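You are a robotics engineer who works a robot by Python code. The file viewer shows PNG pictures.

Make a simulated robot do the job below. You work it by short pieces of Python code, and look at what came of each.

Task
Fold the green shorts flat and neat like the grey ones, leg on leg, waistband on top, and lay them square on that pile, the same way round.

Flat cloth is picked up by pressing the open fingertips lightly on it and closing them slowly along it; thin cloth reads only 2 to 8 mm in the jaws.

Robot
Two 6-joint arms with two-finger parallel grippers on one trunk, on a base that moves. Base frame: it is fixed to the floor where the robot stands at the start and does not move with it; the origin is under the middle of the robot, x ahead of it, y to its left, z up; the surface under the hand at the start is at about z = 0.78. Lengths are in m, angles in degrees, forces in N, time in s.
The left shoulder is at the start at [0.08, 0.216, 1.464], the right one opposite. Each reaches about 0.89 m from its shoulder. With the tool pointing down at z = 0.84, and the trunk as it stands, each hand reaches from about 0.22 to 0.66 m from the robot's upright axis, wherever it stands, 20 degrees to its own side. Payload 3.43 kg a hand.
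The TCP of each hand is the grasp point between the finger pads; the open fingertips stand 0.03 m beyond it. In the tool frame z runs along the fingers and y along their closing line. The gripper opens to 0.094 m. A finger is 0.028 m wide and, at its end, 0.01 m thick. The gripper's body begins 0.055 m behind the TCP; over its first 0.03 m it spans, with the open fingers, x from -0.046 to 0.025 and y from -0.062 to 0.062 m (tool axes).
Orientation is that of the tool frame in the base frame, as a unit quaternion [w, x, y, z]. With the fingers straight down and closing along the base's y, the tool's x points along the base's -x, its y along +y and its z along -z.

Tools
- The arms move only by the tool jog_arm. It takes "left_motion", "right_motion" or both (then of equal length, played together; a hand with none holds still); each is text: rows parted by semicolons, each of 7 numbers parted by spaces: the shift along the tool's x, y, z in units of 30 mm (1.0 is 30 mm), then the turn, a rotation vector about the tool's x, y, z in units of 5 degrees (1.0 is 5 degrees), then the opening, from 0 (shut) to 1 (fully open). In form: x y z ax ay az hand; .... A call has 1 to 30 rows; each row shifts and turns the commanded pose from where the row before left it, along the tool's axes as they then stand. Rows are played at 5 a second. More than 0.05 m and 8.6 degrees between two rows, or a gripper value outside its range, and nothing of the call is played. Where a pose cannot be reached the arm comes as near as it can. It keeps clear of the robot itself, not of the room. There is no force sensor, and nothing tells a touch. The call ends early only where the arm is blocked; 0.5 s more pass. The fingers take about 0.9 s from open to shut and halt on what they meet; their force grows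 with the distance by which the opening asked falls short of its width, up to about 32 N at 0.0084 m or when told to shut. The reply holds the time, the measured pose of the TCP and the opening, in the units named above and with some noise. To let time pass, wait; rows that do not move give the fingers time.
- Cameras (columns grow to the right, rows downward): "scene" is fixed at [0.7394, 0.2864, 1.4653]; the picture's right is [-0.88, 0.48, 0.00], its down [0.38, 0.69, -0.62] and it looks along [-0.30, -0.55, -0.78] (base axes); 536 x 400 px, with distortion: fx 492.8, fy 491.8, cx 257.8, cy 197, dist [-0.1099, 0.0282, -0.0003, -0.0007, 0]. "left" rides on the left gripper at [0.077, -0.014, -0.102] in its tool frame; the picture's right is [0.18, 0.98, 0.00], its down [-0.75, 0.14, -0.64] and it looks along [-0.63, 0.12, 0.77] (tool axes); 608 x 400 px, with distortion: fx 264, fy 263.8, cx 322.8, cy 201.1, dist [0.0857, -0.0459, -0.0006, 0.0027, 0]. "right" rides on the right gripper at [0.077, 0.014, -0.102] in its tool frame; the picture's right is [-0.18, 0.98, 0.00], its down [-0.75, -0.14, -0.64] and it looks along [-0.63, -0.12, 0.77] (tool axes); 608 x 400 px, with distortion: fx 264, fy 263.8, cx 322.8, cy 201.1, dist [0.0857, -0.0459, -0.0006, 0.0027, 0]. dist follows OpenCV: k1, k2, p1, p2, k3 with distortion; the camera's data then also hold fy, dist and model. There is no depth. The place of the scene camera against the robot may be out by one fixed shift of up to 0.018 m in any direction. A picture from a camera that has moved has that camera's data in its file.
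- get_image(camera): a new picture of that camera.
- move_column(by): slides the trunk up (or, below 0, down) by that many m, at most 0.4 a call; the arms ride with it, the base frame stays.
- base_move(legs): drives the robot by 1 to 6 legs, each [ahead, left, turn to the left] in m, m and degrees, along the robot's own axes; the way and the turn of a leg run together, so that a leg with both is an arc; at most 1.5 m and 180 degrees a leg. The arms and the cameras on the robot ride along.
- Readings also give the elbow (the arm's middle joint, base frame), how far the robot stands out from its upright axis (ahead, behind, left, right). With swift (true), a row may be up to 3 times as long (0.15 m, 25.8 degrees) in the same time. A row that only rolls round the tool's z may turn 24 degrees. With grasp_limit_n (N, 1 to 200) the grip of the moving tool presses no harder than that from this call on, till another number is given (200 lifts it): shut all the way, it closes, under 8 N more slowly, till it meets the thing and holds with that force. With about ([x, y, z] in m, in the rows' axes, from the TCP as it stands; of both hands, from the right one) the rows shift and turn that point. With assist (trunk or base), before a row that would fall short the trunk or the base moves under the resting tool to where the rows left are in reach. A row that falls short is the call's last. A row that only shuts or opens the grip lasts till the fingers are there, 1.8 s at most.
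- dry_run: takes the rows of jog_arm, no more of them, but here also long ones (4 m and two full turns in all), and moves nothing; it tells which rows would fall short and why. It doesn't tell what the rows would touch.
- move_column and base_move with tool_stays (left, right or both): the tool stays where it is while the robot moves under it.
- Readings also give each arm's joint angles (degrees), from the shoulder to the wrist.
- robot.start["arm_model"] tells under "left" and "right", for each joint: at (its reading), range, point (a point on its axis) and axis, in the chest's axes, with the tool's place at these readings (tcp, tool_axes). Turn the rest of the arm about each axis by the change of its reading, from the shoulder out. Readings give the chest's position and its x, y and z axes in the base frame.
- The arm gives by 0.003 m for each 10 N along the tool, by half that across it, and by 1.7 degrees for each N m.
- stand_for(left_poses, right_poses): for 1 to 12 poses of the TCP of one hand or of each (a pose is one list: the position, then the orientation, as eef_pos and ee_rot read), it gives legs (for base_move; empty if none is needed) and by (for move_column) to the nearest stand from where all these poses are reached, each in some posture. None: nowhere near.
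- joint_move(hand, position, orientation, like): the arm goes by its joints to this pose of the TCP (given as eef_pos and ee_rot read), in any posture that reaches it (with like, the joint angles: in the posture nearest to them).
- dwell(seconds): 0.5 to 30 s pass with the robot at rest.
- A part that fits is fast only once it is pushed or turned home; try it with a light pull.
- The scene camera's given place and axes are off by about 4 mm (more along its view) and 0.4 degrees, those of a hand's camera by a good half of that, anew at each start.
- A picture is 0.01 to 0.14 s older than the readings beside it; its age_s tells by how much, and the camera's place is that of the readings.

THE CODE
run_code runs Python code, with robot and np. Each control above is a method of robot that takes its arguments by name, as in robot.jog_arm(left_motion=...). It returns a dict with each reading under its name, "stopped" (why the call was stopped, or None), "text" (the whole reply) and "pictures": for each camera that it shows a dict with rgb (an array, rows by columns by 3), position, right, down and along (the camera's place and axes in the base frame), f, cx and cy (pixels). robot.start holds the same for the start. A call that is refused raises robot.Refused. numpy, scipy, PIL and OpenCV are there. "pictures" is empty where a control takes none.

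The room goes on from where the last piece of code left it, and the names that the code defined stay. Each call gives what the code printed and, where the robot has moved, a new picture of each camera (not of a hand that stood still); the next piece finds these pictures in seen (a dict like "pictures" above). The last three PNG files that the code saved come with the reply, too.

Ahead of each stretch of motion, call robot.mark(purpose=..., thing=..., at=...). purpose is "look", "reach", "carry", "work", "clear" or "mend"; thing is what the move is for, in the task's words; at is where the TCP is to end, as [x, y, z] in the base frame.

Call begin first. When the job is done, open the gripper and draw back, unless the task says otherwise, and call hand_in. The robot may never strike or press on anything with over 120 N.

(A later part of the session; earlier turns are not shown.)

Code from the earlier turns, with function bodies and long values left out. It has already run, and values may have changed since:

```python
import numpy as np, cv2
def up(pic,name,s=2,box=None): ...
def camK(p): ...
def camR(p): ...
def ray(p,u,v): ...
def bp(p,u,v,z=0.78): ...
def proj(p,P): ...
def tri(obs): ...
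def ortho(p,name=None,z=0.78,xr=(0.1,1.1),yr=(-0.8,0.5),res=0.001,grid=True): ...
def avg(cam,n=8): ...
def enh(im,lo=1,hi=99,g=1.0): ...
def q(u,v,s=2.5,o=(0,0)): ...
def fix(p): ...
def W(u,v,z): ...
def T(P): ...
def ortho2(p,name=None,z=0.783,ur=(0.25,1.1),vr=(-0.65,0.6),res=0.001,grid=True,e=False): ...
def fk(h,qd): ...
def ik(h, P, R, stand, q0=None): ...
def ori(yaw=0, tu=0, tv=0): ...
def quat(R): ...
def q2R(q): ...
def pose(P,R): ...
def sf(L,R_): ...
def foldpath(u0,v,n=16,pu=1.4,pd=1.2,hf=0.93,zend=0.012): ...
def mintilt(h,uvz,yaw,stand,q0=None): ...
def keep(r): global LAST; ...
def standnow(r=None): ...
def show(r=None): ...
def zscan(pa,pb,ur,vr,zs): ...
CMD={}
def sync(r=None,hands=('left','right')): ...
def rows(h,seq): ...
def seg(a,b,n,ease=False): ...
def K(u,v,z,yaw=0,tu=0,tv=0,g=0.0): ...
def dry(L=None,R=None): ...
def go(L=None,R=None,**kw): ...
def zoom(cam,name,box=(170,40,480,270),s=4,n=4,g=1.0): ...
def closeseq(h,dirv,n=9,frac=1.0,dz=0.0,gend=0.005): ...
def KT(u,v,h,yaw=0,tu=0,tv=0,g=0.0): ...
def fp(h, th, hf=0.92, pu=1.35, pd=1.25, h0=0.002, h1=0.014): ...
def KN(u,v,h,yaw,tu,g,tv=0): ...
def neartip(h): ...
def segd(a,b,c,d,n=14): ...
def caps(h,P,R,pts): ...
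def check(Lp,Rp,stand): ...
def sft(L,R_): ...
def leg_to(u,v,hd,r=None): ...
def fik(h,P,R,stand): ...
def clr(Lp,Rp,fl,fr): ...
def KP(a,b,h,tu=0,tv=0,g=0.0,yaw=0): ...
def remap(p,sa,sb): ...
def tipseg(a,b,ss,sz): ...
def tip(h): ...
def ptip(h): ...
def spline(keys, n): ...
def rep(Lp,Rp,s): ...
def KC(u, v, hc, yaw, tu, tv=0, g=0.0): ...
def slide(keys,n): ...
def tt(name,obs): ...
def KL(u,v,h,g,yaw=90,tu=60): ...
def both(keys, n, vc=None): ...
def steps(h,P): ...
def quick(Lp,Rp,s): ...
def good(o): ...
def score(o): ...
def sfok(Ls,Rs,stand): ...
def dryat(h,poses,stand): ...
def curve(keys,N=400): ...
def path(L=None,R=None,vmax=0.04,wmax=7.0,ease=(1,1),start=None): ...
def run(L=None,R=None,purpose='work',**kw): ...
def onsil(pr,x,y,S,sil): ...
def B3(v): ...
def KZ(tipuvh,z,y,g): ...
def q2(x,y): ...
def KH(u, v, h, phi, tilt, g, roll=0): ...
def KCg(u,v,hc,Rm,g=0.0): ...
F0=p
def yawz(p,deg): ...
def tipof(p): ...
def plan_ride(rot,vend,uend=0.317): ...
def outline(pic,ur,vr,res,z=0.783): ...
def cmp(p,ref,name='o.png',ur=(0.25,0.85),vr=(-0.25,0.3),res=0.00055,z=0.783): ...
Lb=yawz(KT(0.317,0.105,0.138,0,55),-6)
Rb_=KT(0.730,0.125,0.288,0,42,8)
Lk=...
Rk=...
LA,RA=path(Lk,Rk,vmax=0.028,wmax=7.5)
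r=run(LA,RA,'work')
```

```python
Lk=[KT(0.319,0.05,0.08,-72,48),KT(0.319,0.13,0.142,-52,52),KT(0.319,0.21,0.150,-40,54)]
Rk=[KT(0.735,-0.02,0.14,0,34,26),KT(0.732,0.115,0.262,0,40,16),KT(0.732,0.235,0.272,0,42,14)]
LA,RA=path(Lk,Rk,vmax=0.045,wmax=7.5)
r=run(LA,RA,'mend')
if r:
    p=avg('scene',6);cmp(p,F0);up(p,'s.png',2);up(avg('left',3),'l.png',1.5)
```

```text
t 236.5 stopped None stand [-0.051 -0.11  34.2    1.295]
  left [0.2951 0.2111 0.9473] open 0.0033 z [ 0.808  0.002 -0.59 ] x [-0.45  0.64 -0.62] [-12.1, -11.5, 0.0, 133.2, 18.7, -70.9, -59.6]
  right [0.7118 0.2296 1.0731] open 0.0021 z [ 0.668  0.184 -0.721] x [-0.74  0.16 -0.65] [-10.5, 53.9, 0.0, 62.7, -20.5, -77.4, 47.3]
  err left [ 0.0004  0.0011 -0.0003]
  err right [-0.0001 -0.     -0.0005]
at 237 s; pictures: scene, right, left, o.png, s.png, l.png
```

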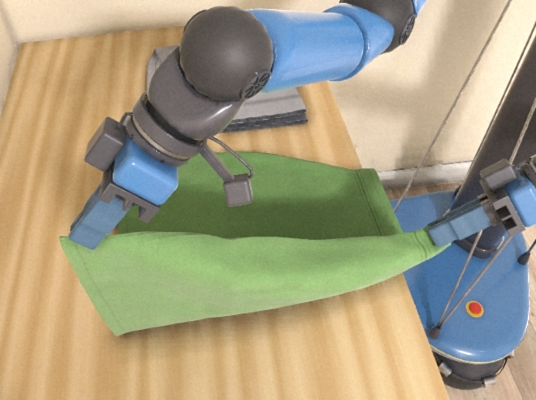

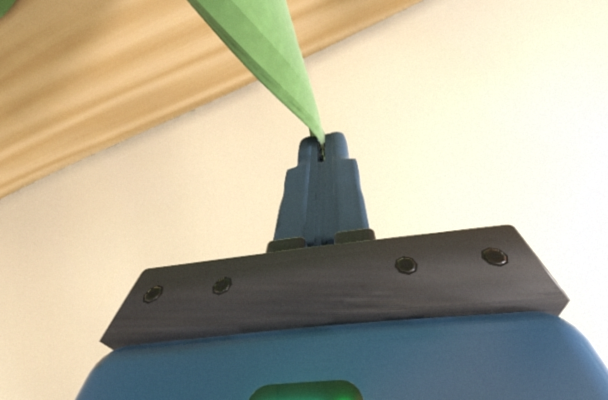

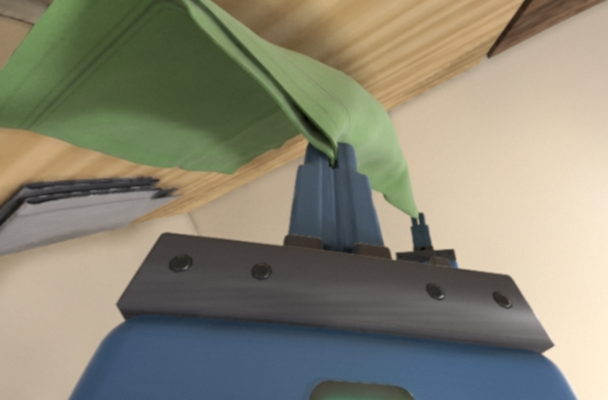

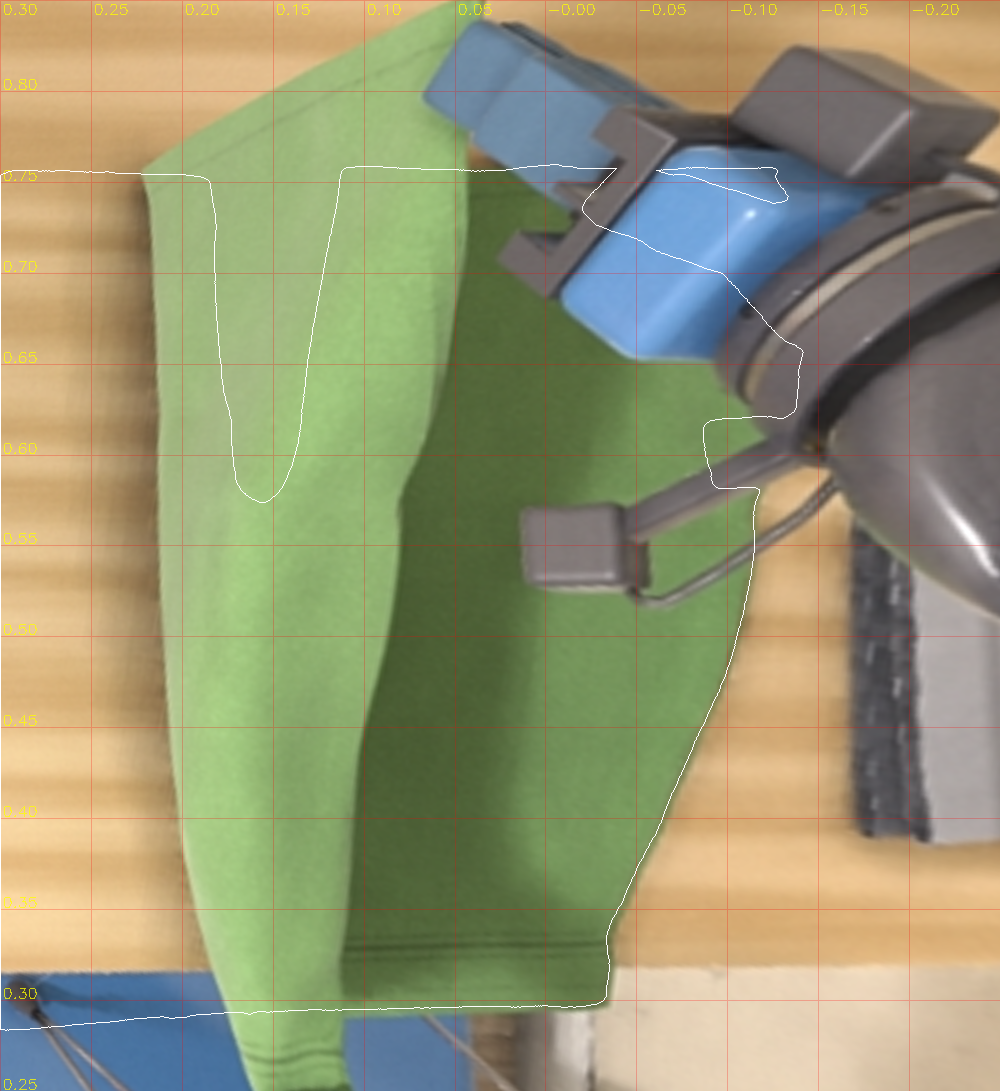

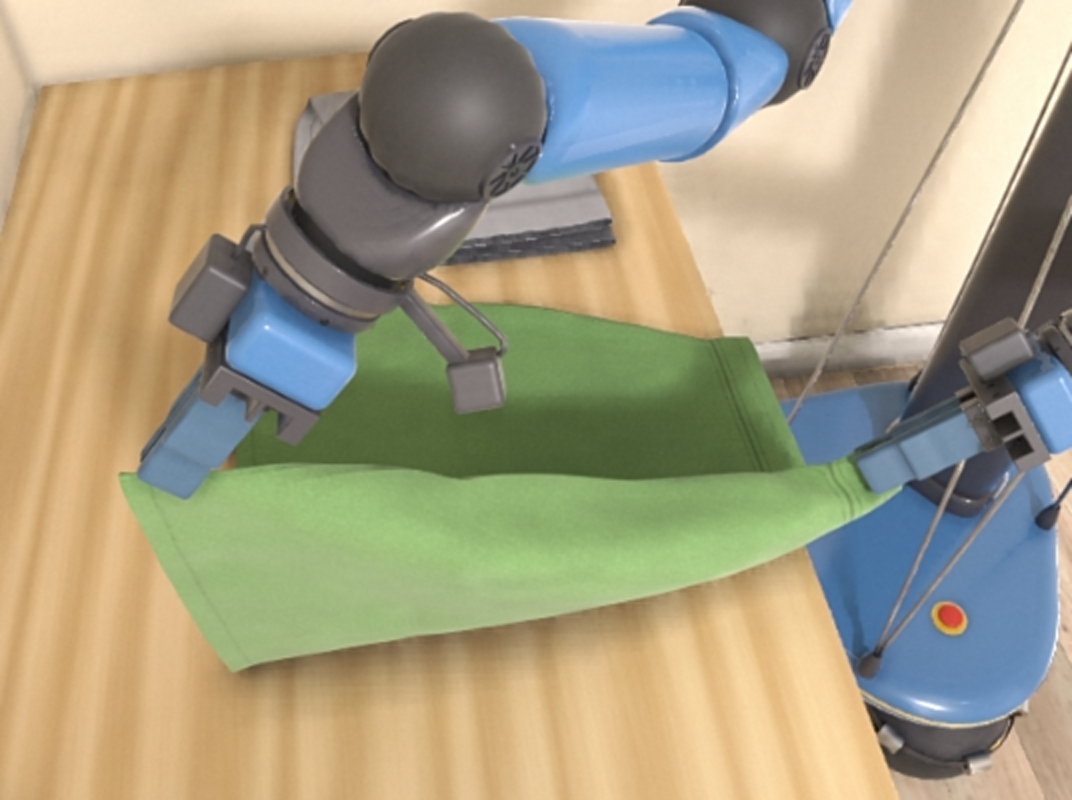

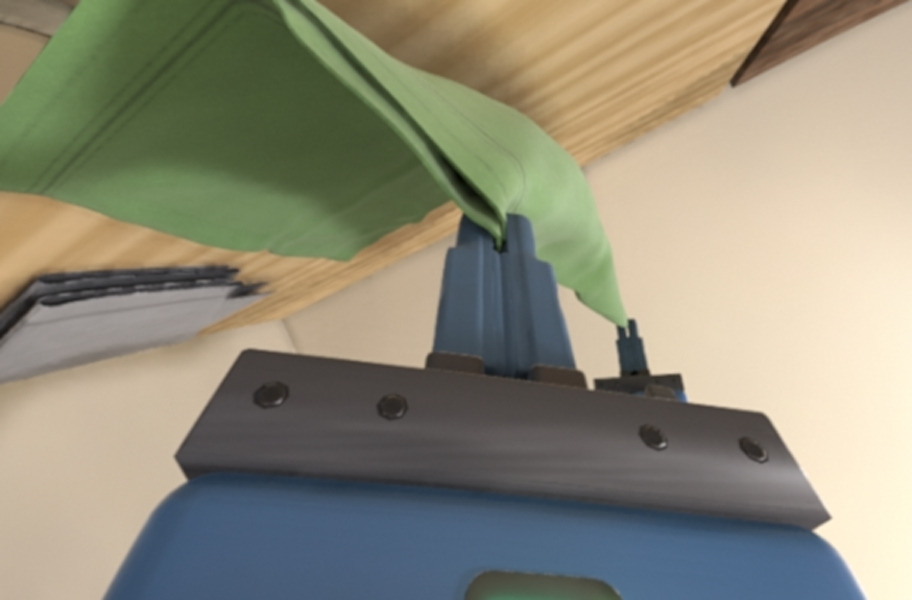

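```python
Lk=[KT(0.320,0.160,0.142,-42,54),KT(0.321,0.125,0.116,-50,52),KT(0.322,0.082,0.074,-62,50),KT(0.322,0.038,0.040,-78,47),KT(0.322,0.010,0.025,-86,45)]
Rk=[KT(0.735,0.135,0.279,0,42,14),KT(0.737,0.100,0.236,0,40,18),KT(0.739,0.038,0.16,0,36,24),KT(0.741,-0.045,0.08,0,32,32),KT(0.742,-0.10,0.042,0,29,36)]
LA,RA=path(Lk,Rk,vmax=0.03,wmax=7.5)
r=run(LA,RA,'work')
if r:
    p=avg('scene',6);cmp(p,F0);up(p,'s.png',2);up(avg('left',3),'l.png',1.5)
```

```text
t 241.0 stopped None stand [-0.051 -0.11  34.2    1.295]
  left [0.3009 0.0109 0.8258] open 0.0033 z [ 0.707  0.003 -0.708] x [-0.05  1.   -0.05] [-56.1, -11.5, 0.0, 114.9, -17.5, -61.8, -61.6]
  right [ 0.7271 -0.1151  0.8434] open 0.0021 z [ 0.486  0.51  -0.709] x [-0.87  0.28 -0.39] [31.8, 22.2, 0.0, 77.2, 32.0, -67.4, 8.2]
  err left [ 0.0001  0.0009 -0.0004]
  err right [-0.0004  0.0004  0.0002]
at 241 s; pictures: scene, right, left, o.png, s.png, l.png
```

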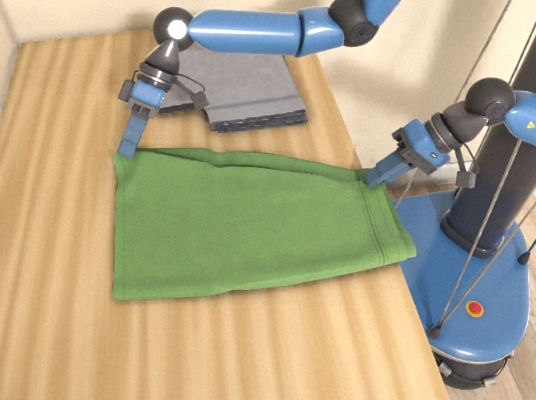

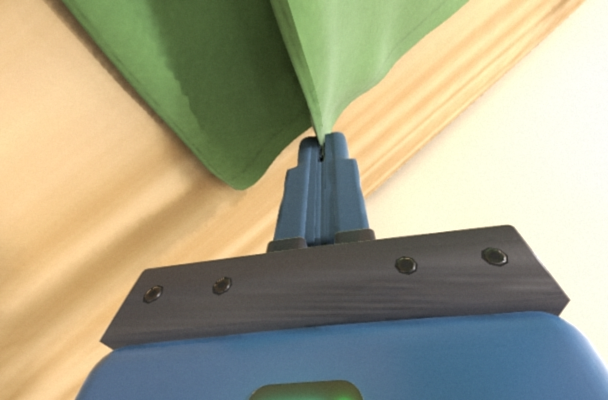

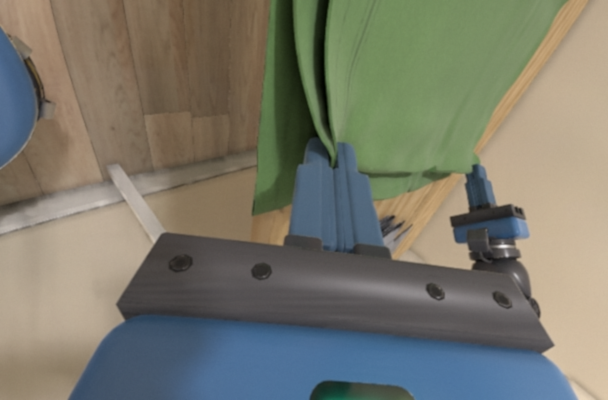

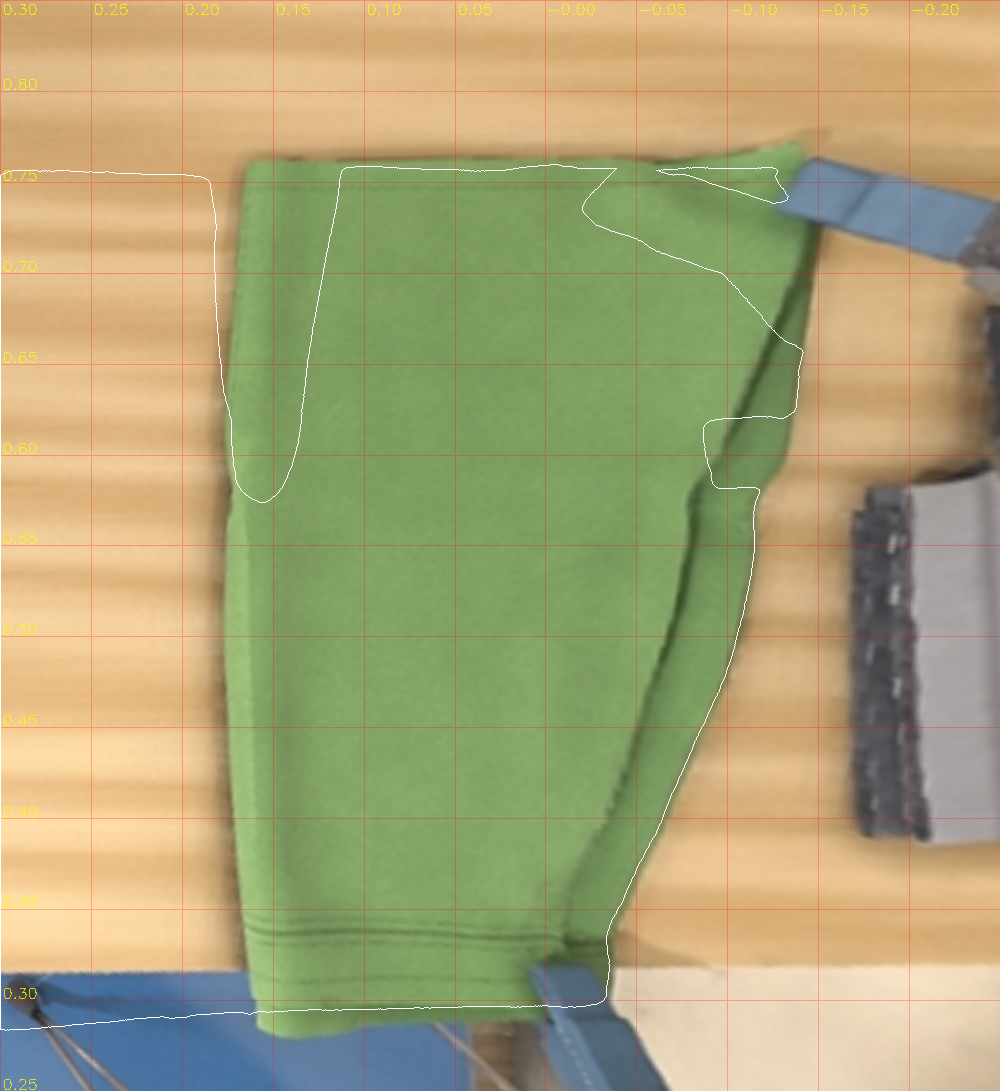

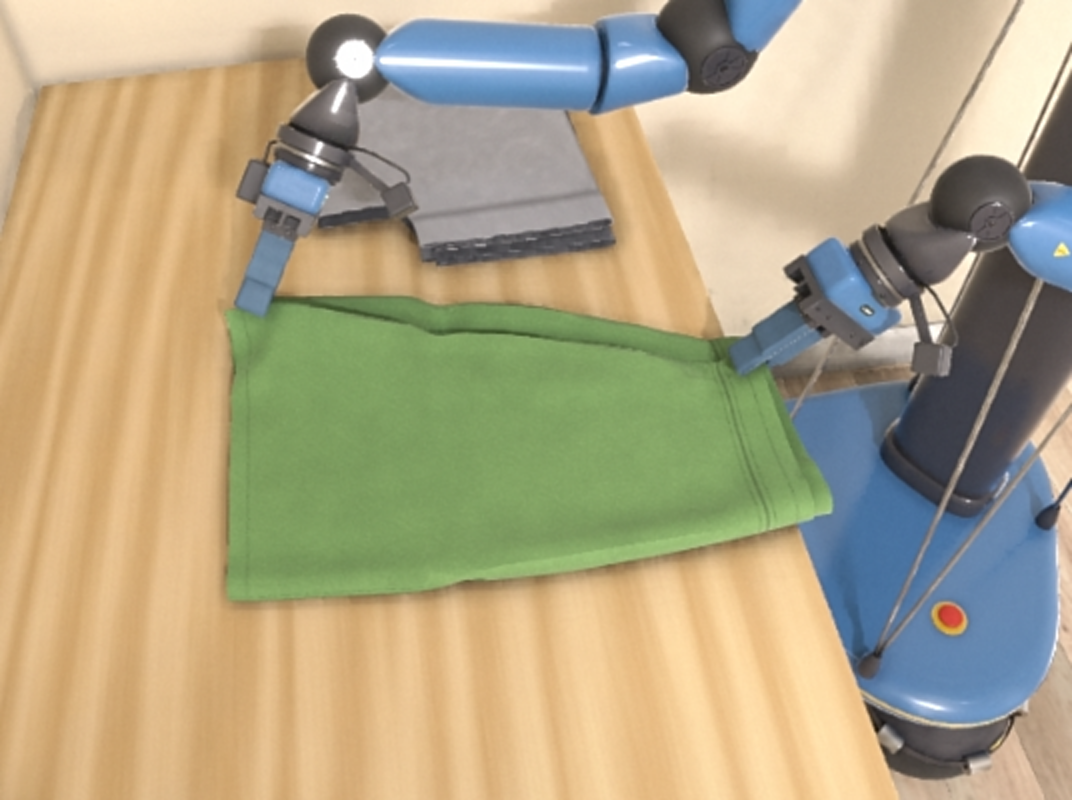

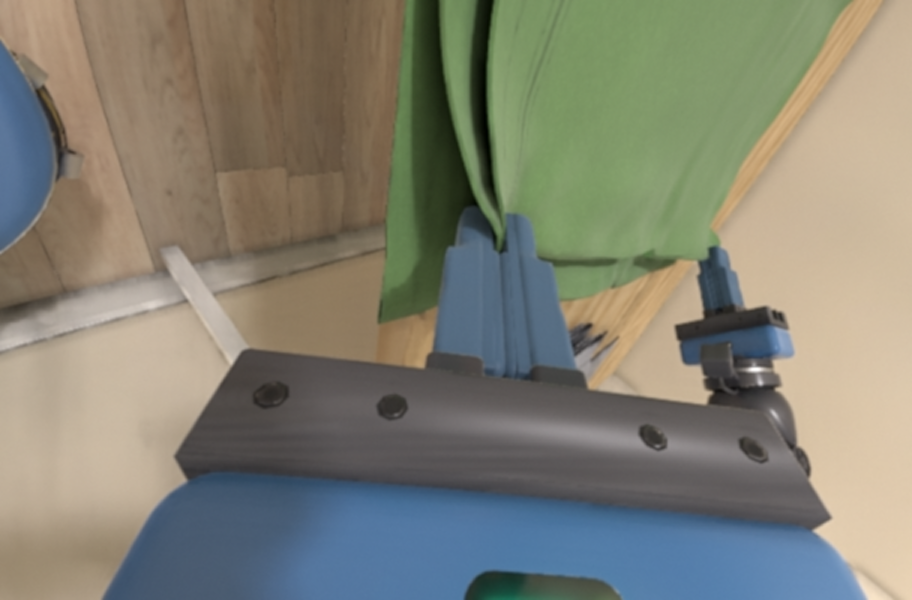

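```python
LA,RA=path([KT(0.321,-0.017,0.016,-90,46)],[KT(0.739,-0.145,0.018,0,28,38)],vmax=0.012,wmax=7.5)
r=run(LA,RA,'work')
if r:
    F7={c:avg(c,6) for c in ['scene','right','left']};cmp(F7['scene'],F0);up(F7['right'],'r.png',2);up(F7['left'],'l.png',2)
```

```text
t 242.9 stopped None stand [-0.051 -0.109 34.2    1.295]
  left [ 0.2991 -0.0161  0.8166] open 0.0033 z [ 0.72  -0.002 -0.694] x [-0.  1. -0.] [-61.3, -10.5, 0.0, 112.0, -22.0, -60.7, -59.1]
  right [ 0.7246 -0.1617  0.8192] open 0.0021 z [ 0.474  0.541 -0.695] x [-0.88  0.29 -0.37] [38.0, 22.3, 0.0, 72.2, 38.1, -67.6, -0.1]
  err left [-0.0003  0.0009 -0.0002]
  err right [-0.0003 -0.0004  0.0003]
at 243 s; pictures: scene, right, left, o.png, r.png, l.png
```

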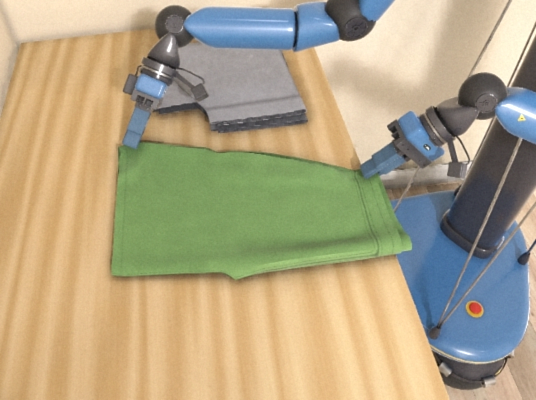

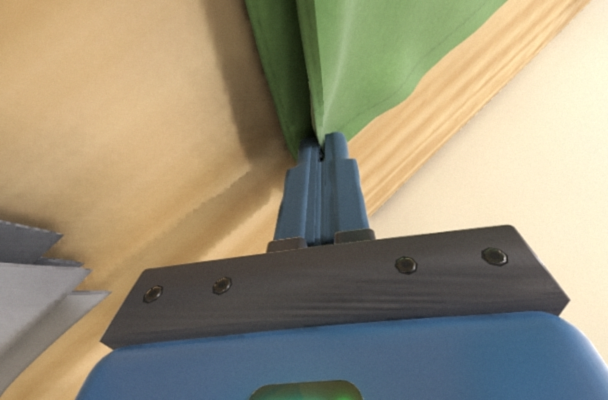

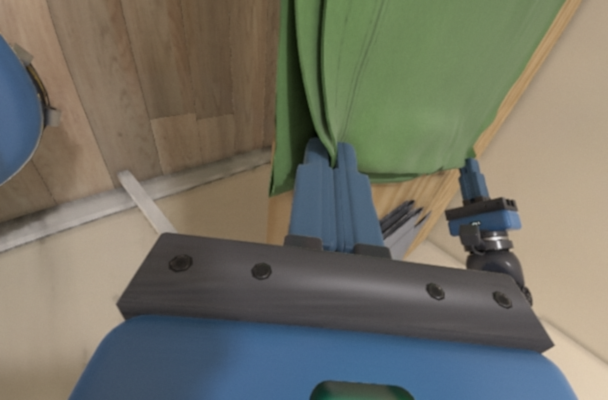

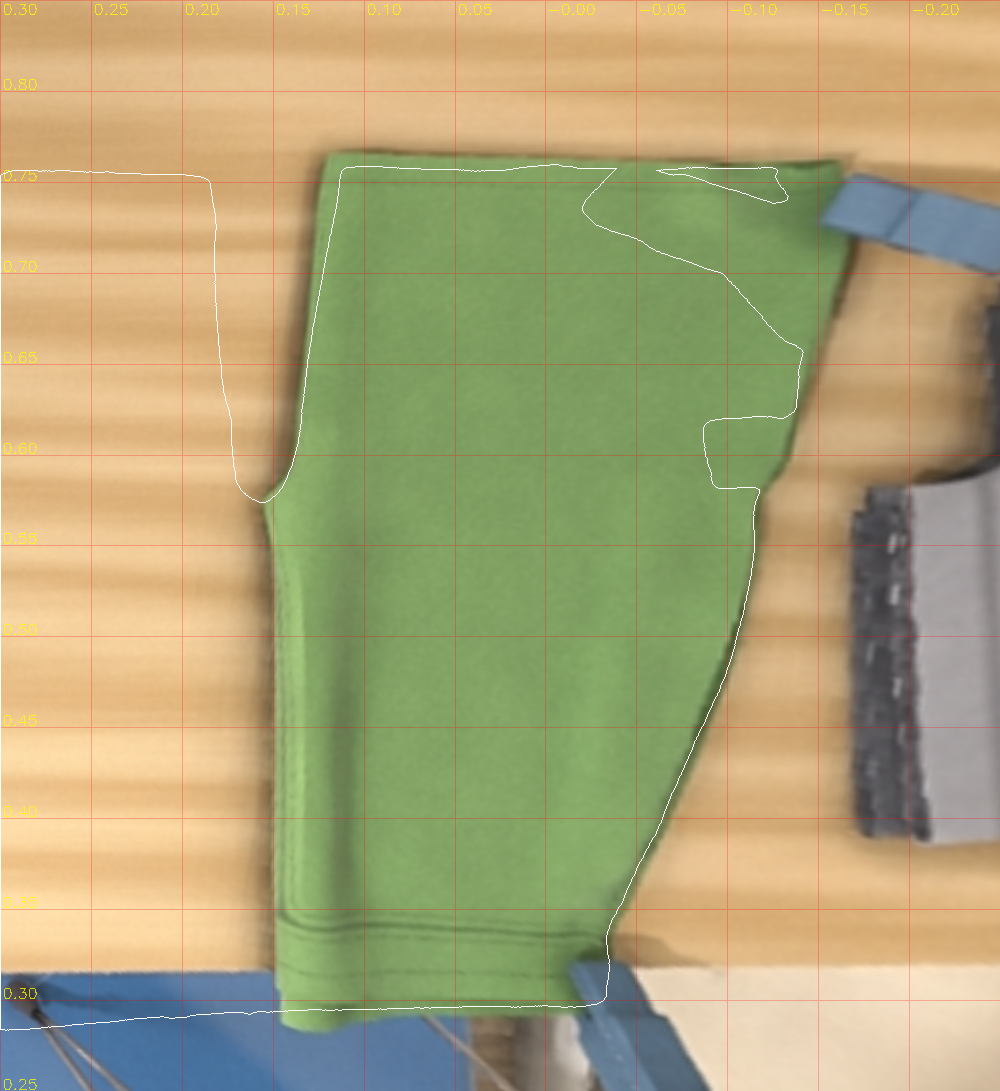

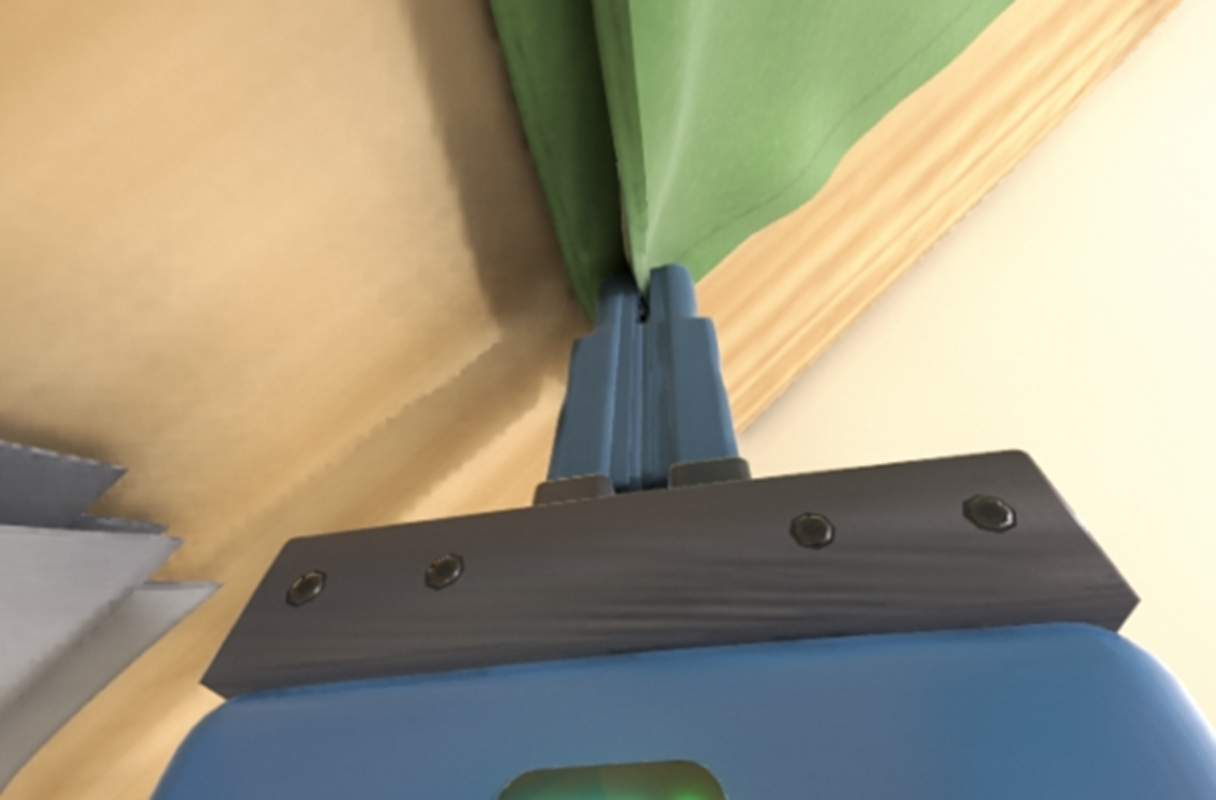

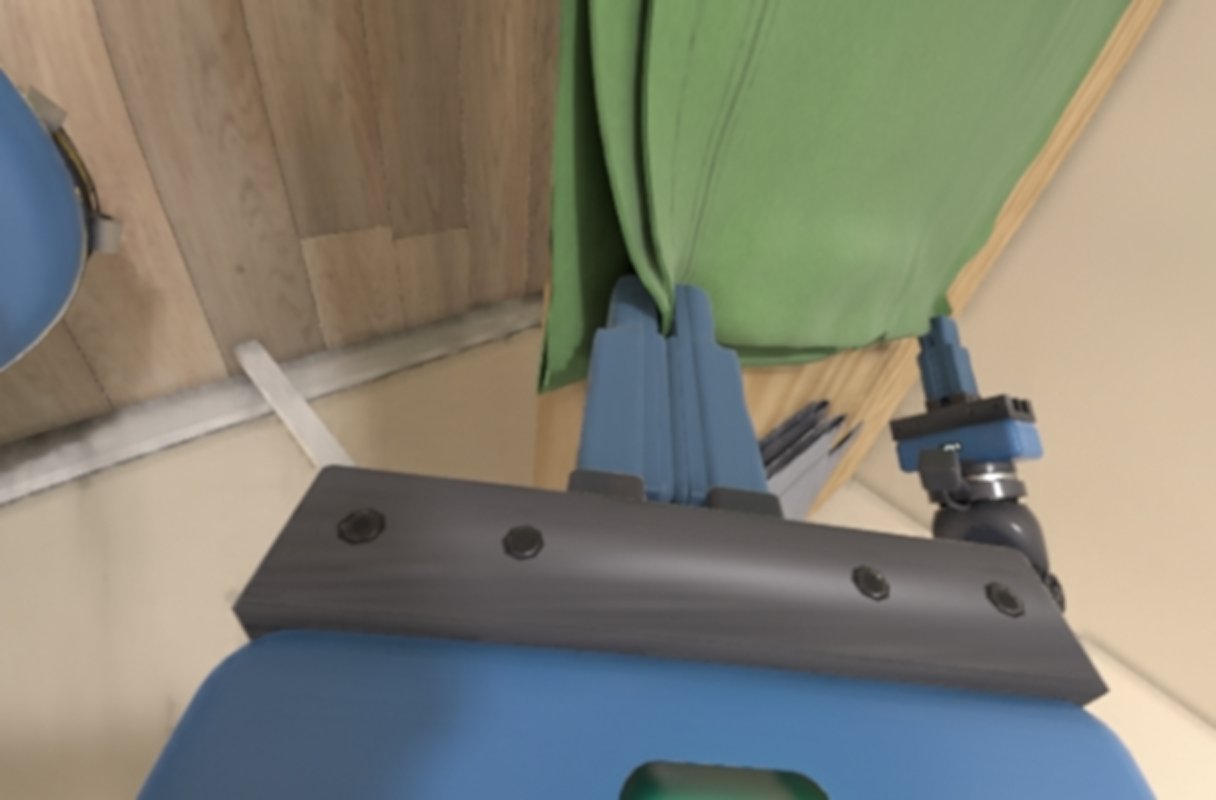

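```python
L0=KT(0.317,-0.022,0.015,-90,46);R0=KT(0.736,-0.148,0.017,0,28,38)
def sh(p,d,g=None): return (p[0]+B3(d),p[1],p[2] if g is None else g)
Lo=sh(L0,[0.0052,0,0.0054],0.018)
for d in ([-0.03,0,0.012],[-0.025,0,0.025],[-0.02,-0.02,0.01]): print(d,end=' ');dry([L0,Lo,sh(Lo,d)])
S2=(-0.15,0.057,0,1.295)
ks=[(KT(0.25,0.128,0.0,-90,60),KT(0.25,-0.014,0.0,90,60)),(KT(0.32,0.128,0.012,-90,60),KT(0.32,-0.014,0.012,90,60)),(KT(0.42,0.128,0.11,-90,25),KT(0.42,-0.014,0.11,90,25))]
for a,b in ks:
    rep(a,b,S2);print(sfok([a],[b],S2))
S3=(0.13,0.057,0,1.295)
for tu in (15,0,-10):
    a,b=KT(0.80,0.128,0.025,-90,tu),KT(0.80,-0.014,0.025,90,tu);rep(a,b,S3);print(tu,fik('left',a[0],a[1],S3) and fik('left',a[0],a[1],S3)[1:])
```

```text
[-0.03, 0, 0.012] left hand would fall short: row 3 (row 3: the arm would meet the robot's body; short by 0.027 m and 0.0 degrees; no clear posture reaches the last pose from here; it does with the base -0.1 m ahead and 0.0 to the left; it does with the tool turned by [-11.0, -7.0, -8.0] degrees about the base axes; with assist the robot looks for a place from which the rows are in reach)
[-0.025, 0, 0.025] left hand would fall short: row 3 (row 3: the arm would meet the robot's body; short by 0.028 m and 0.0 degrees; no clear posture reaches the last pose from here; it does with the base -0.1 m ahead and 0.0 to the left; it does with the tool turned by [-11.0, -7.0, -8.0] degrees about the base axes; with assist the robot looks for a place from which the rows are in reach)
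[-0.02, -0.02, 0.01] left hand would fall short: row 3 (row 3: the arm would meet the robot's body; short by 0.027 m and 0.0 degrees; no clear posture reaches the last pose from here; it does with the base -0.1 m ahead and 0.0 to the left; it does with the tool turned by [-10.0, 4.0, -11.0] degrees about the base axes; with assist the robot looks for a place from which the rows are in reach)
True 0.042 [-51. -27.   0. 113. -55. -55. -18.] [-51. -27.   0. 113. -55. -55. -18.] elb [-0.15  0.37  0.95] [-0.15 -0.26  0.95]
([], 0.1)
True 0.042 [-38. -19.   0. 110. -46. -48. -34.] [-38. -19.   0. 110. -46. -48. -34.] elb [-0.14  0.32  0.94] [-0.14 -0.21  0.94]
([], -0.2)
True 0.042 [ -20.   16.    0.  108.   -9. -100.  -73.] [ -20.   16.    0.  108.   -9. -100.  -73.] elb [0.05 0.23 0.96] [ 0.05 -0.11  0.96]
([], 0.0)
True 0.042 [-15.  33.   0.  67.  -4. -86. -75.] [-15.  33.   0.  67.  -4. -86. -75.] elb [0.43 0.21 1.01] [ 0.43 -0.1   1.01]
15 (np.float64(85.62942286798477), np.float64(0.6086521564188689))
True 0.042 [-14.  47.   0.  44.   0. -90. -76.] [-14.  47.   0.  44.   0. -90. -76.] elb [0.49 0.2  1.07] [ 0.49 -0.09  1.07]
0 (np.float64(90.36341838622624), np.float64(0.6591033151183507))
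False 0.042 [-13.  62.   0.  12.   2. -81. -77.] [-13.  62.   0.  12.   2. -81. -77.] elb [0.54 0.2  1.16] [ 0.54 -0.08  1.16]
-10 None
at 243 s; pictures: scene
```

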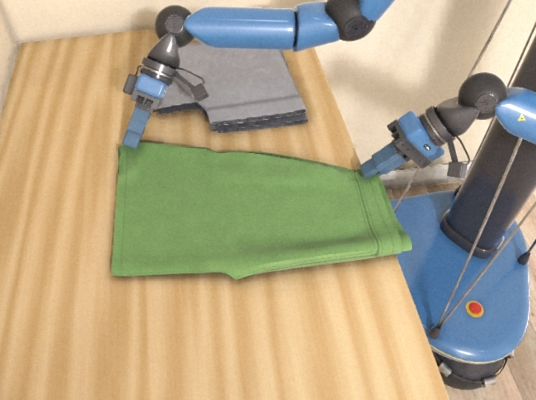

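```python
S1=standnow()
Ro=sh(R0,[0,0.003,0.003],0.018)
LA=seg(CMD['left'],L0,2)+[sh(L0,[0.002,0,0.002],0.018),Lo];RA=seg(CMD['right'],R0,2)+[sh(R0,[0,0.001,0.001],0.018),Ro]
park=remap(KT(0.26,-0.20,0.10,80,55,g=0.06),S2,S1);print(tipof(park).round(3));rep(Lo,park,S1)
_,RB=path(None,[sh(Ro,[-0.008,-0.028,0.016]),sh(Ro,[-0.03,-0.045,0.06],0.025),KT(0.56,-0.17,0.14,55,42,32,g=0.045),park],vmax=0.045,wmax=8.2,start={'right':Ro})
print(len(RB))
for k in RB[::4]: o=quick(Lo,k,S1);print(tipof(k).round(3),o and round(o['c'],3))
r=run(LA+[Lo]*len(RB),RA+RB,'clear')
if r:
    F8={c:avg(c,6) for c in ['scene','left']};cmp(F8['scene'],F0);up(F8['left'],'l.png',2)
```

```text
[ 0.432 -0.092  0.1  ]
True 0.075 [-62. -10.   0. 112. -22. -62. -59.] [  17.  -34.    0.  138.   18.  -51. -101.] elb [-0.13  0.13  0.93] [-0.03 -0.29  0.98]
20
[ 0.734 -0.161  0.025] 0.148
[ 0.678 -0.191  0.1  ] 0.141
[ 0.587 -0.177  0.136] 0.118
[ 0.521 -0.153  0.137] 0.124
[ 0.461 -0.116  0.118] 0.08
right hand would fall short: row 17, 18, 19, 20, 21, 22, 23 (row 17: the arm would meet the robot's body; short by 0.01 m and 5.0 degrees; the last pose is in reach with the trunk moved by 0.2 m; with assist the robot looks for a place from which the rows are in reach)
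at 243 s; pictures: scene
```

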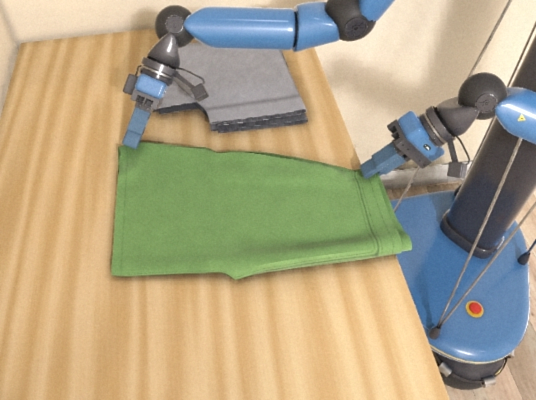

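```python
for ub in (-0.15,-0.18,-0.21):
    S2=(ub,0.057,0,1.295)
    print(ub,'R',dryat('right',[KT(0.36,-0.15,0.09,70,50),KT(0.27,-0.05,0.03,90,60),KT(0.27,-0.014,-0.01,90,60),KT(0.32,-0.014,0.012,90,60),KT(0.36,-0.014,0.06,90,40),KT(0.42,-0.014,0.11,90,25)],S2)[:260])
    print(ub,sfok(None,[KT(0.27,-0.014,-0.01,90,60)],S2),sfok(None,[KT(0.32,-0.014,0.012,90,60)],S2),sfok([KT(0.27,0.128,-0.01,-90,60)],None,S2),sfok([KT(0.32,0.128,0.012,-90,60)],None,S2))
```

```text
-0.15 R right hand would fall short: row 2, 3, 4, 5 (row 2: the arm would meet the other arm; short by 0.068 m and 11.0 degrees; another posture of the arm reaches the last pose; with assist the robot looks for a place from which the rows are in reach)
-0.15 ([], 0.1) ([], -0.2) ([], 0.0) ([], 0.0)
-0.18 R right hand would fall short: row 2, 3, 4, 5 (row 2: the arm would meet the other arm; short by 0.059 m and 9.0 degrees; another posture of the arm reaches the last pose; with assist the robot looks for a place from which the rows are in reach)
-0.18 ([], 0.1) ([], -0.2) ([], 0.0) ([], 0.0)
-0.21 R right hand would fall short: row 2, 3, 4, 5, 6 (row 2: the arm would meet the other arm; short by 0.048 m and 8.0 degrees; another posture of the arm reaches the last pose; with assist the robot looks for a place from which the rows are in reach)
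-0.21 ([], -0.2) ([], -0.2) ([], 0.0) ([], 0.0)
at 243 s; pictures: scene
```

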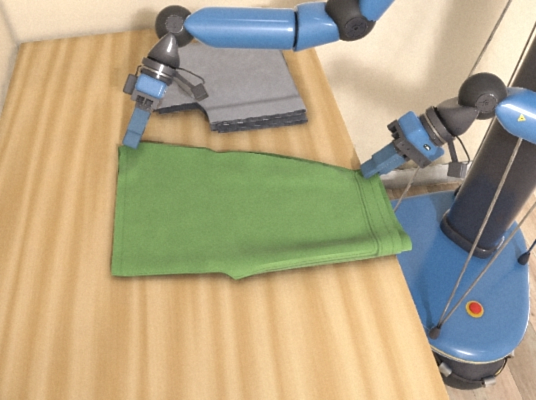

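```python
S2=(-0.16,0.057,0,1.295)
park=remap(KT(0.36,-0.24,0.10,55,48,g=0.06),S2,S1);print(tipof(park).round(3))
_,RB=path(None,[sh(Ro,[-0.008,-0.028,0.016]),sh(Ro,[-0.03,-0.045,0.06],0.025),KT(0.62,-0.15,0.13,45,38,32,g=0.045),park],vmax=0.045,wmax=8.2,start={'right':Ro})
r=run(LA+[Lo]*len(RB),RA+RB,'clear')
if r:
    F8={c:avg(c,6) for c in ['scene','left']};cmp(F8['scene'],F0);up(F8['left'],'l.png',2)
```

```text
[ 0.546 -0.063  0.1  ]
t 247.6 stopped None stand [-0.051 -0.11  34.2    1.295]
  left [ 0.3009 -0.0211  0.8209] open 0.0183 z [ 0.718  0.    -0.696] x [-0.  1. -0.] [-62.0, -9.8, 0.0, 112.2, -22.3, -61.8, -58.7]
  right [ 0.5271 -0.076   0.9003] open 0.0603 z [ 0.615  0.419 -0.668] x [ 0.14 -0.89 -0.43] [17.6, -10.0, 0.0, 125.9, 13.9, -69.7, -71.7]
  err left [ 0.0002  0.0009 -0.0003]
  err right [-0.0002 -0.0007  0.0002]
at 248 s; pictures: scene, right, left, o.png, l.png
```

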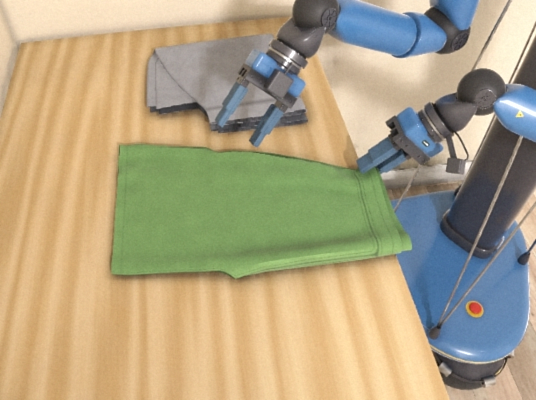

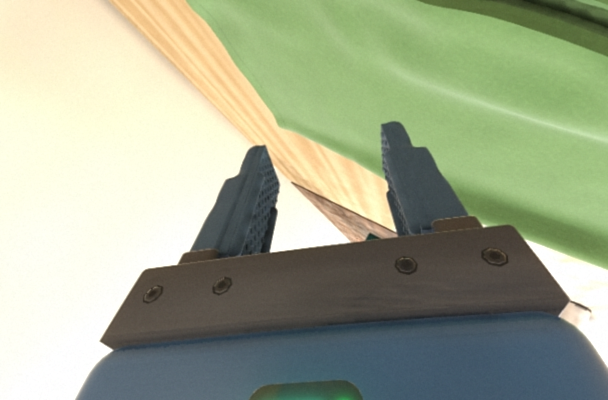

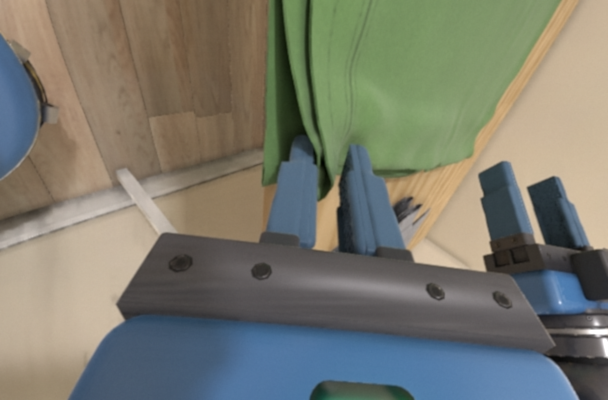

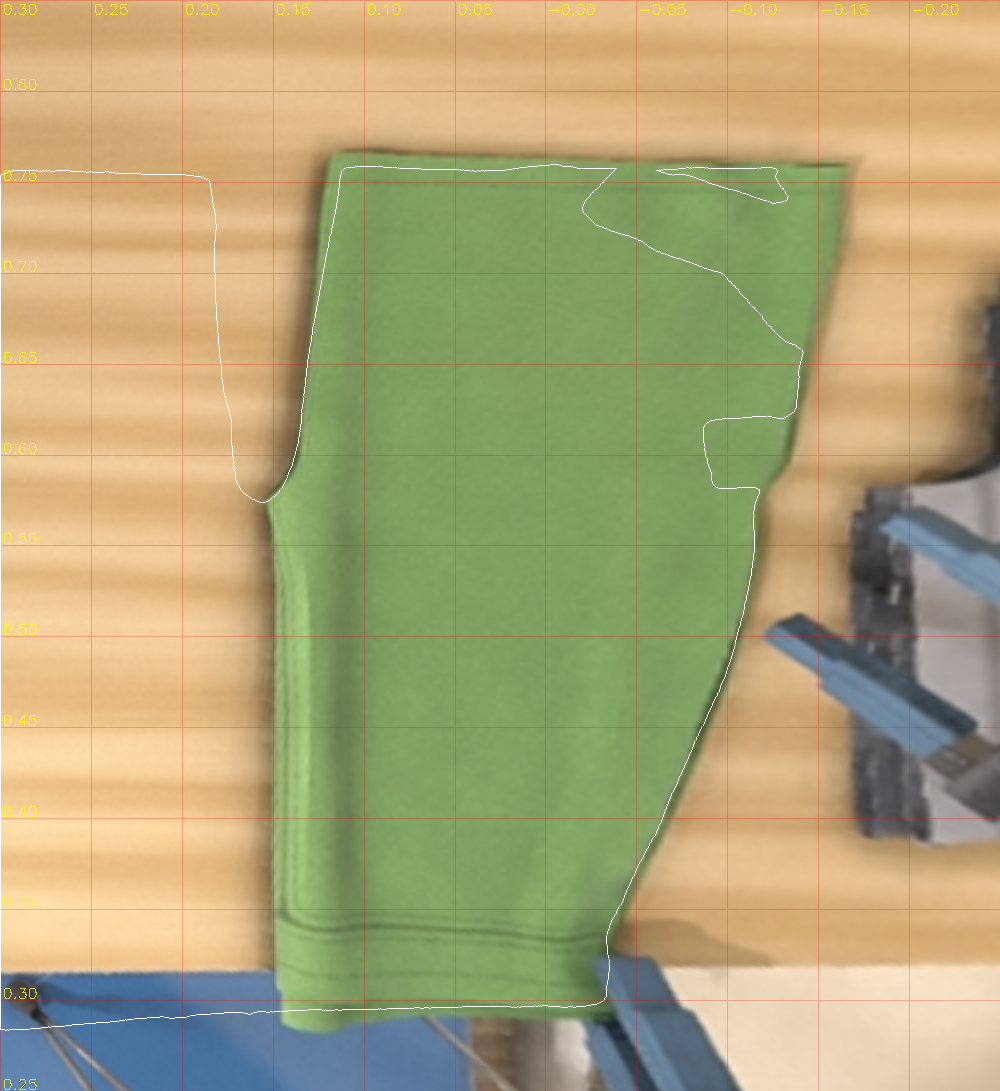

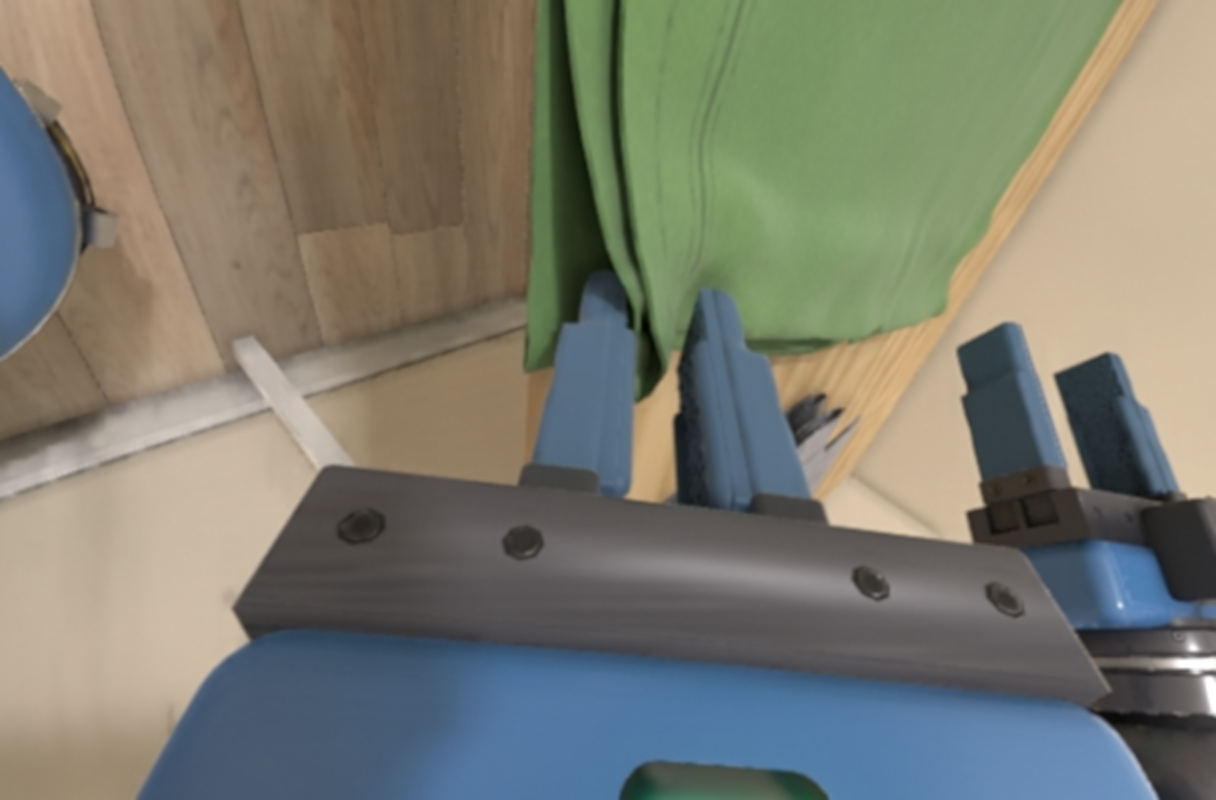

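```python
def legs_via(pts,s0=None):
    u0,v0,h0=(s0 or standnow())[:3];out=[];trace=[]
    for u,v,hd in pts:
        th=np.radians(hd-h0);c,s=np.cos(np.radians(h0)),np.sin(np.radians(h0));d=np.array([c*(u-u0)+s*(v-v0),-s*(u-u0)+c*(v-v0)])
        Vm=lambda t:(np.array([[np.sin(t),-(1-np.cos(t))],[1-np.cos(t),np.sin(t)]])/t if abs(t)>1e-5 else np.eye(2))
        d=np.linalg.solve(Vm(th),d);out.append([float(d[0]),float(d[1]),float(hd-h0)])
        for f in np.linspace(0,1,6)[1:]:
            e=Vm(th*f)@d*f;trace.append((u0+c*e[0]-s*e[1],v0+s*e[0]+c*e[1],h0+(hd-h0)*f,1.295))
        u0,v0,h0=u,v,hd
    return out,trace
S1=standnow();lg,tr=legs_via([(S1[0]-0.065,S1[1],S1[2]),S2[:3]])
for s in tr[4:]: print(np.round(s[:3],3),tipof(remap(CMD['left'],S1,s)).round(3),tipof(remap(CMD['right'],S1,s)).round(3))
if max(tipof(remap(CMD['left'],S1,s))[0] for s in tr[4:])<0.268:
    robot.mark(purpose='reach',thing='green shorts',at=[float(x) for x in remap(CMD['left'],S1,S2)[0]])
    r=keep(robot.base_move(legs=lg));show(r);sync(r)
    G0={c:avg(c,6) for c in ['scene','left','right']};cmp(G0['scene'],F0);up(G0['left'],'l.png',2);up(G0['right'],'r.png',2)
```

```text
[-0.116 -0.11  34.2  ] [ 0.257 -0.022  0.02 ] [ 0.481 -0.063  0.1  ]
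[-0.133 -0.079 27.36 ] [ 0.248 -0.036  0.02 ] [ 0.465 -0.103  0.1  ]
[-0.146 -0.046 20.52 ] [ 0.238 -0.05   0.02 ] [ 0.445 -0.142  0.1  ]
[-1.550e-01 -1.300e-02  1.368e+01] [ 0.226 -0.061  0.02 ] [ 0.421 -0.178  0.1  ]
[-0.159  0.022  6.84 ] [ 0.213 -0.072  0.02 ] [ 0.392 -0.211  0.1  ]
[-0.16   0.057  0.   ] [ 0.198 -0.081  0.02 ] [ 0.36 -0.24  0.1 ]
t 254.0 stopped None stand [-0.16   0.054  0.3    1.295]
  left [ 0.182  -0.0673  0.821 ] open 0.0183 z [ 0.596 -0.401 -0.696] x [ 0.56  0.83 -0.  ] [-61.9, -9.8, 0.0, 112.2, -22.2, -61.7, -58.9]
  right [ 0.3386 -0.2395  0.9002] open 0.0603 z [ 0.745  0.006 -0.667] x [-0.38 -0.82 -0.43] [17.6, -10.0, 0.0, 125.9, 13.9, -69.7, -71.7]
at 254 s; pictures: scene, right, left, o.png, l.png, r.png
```

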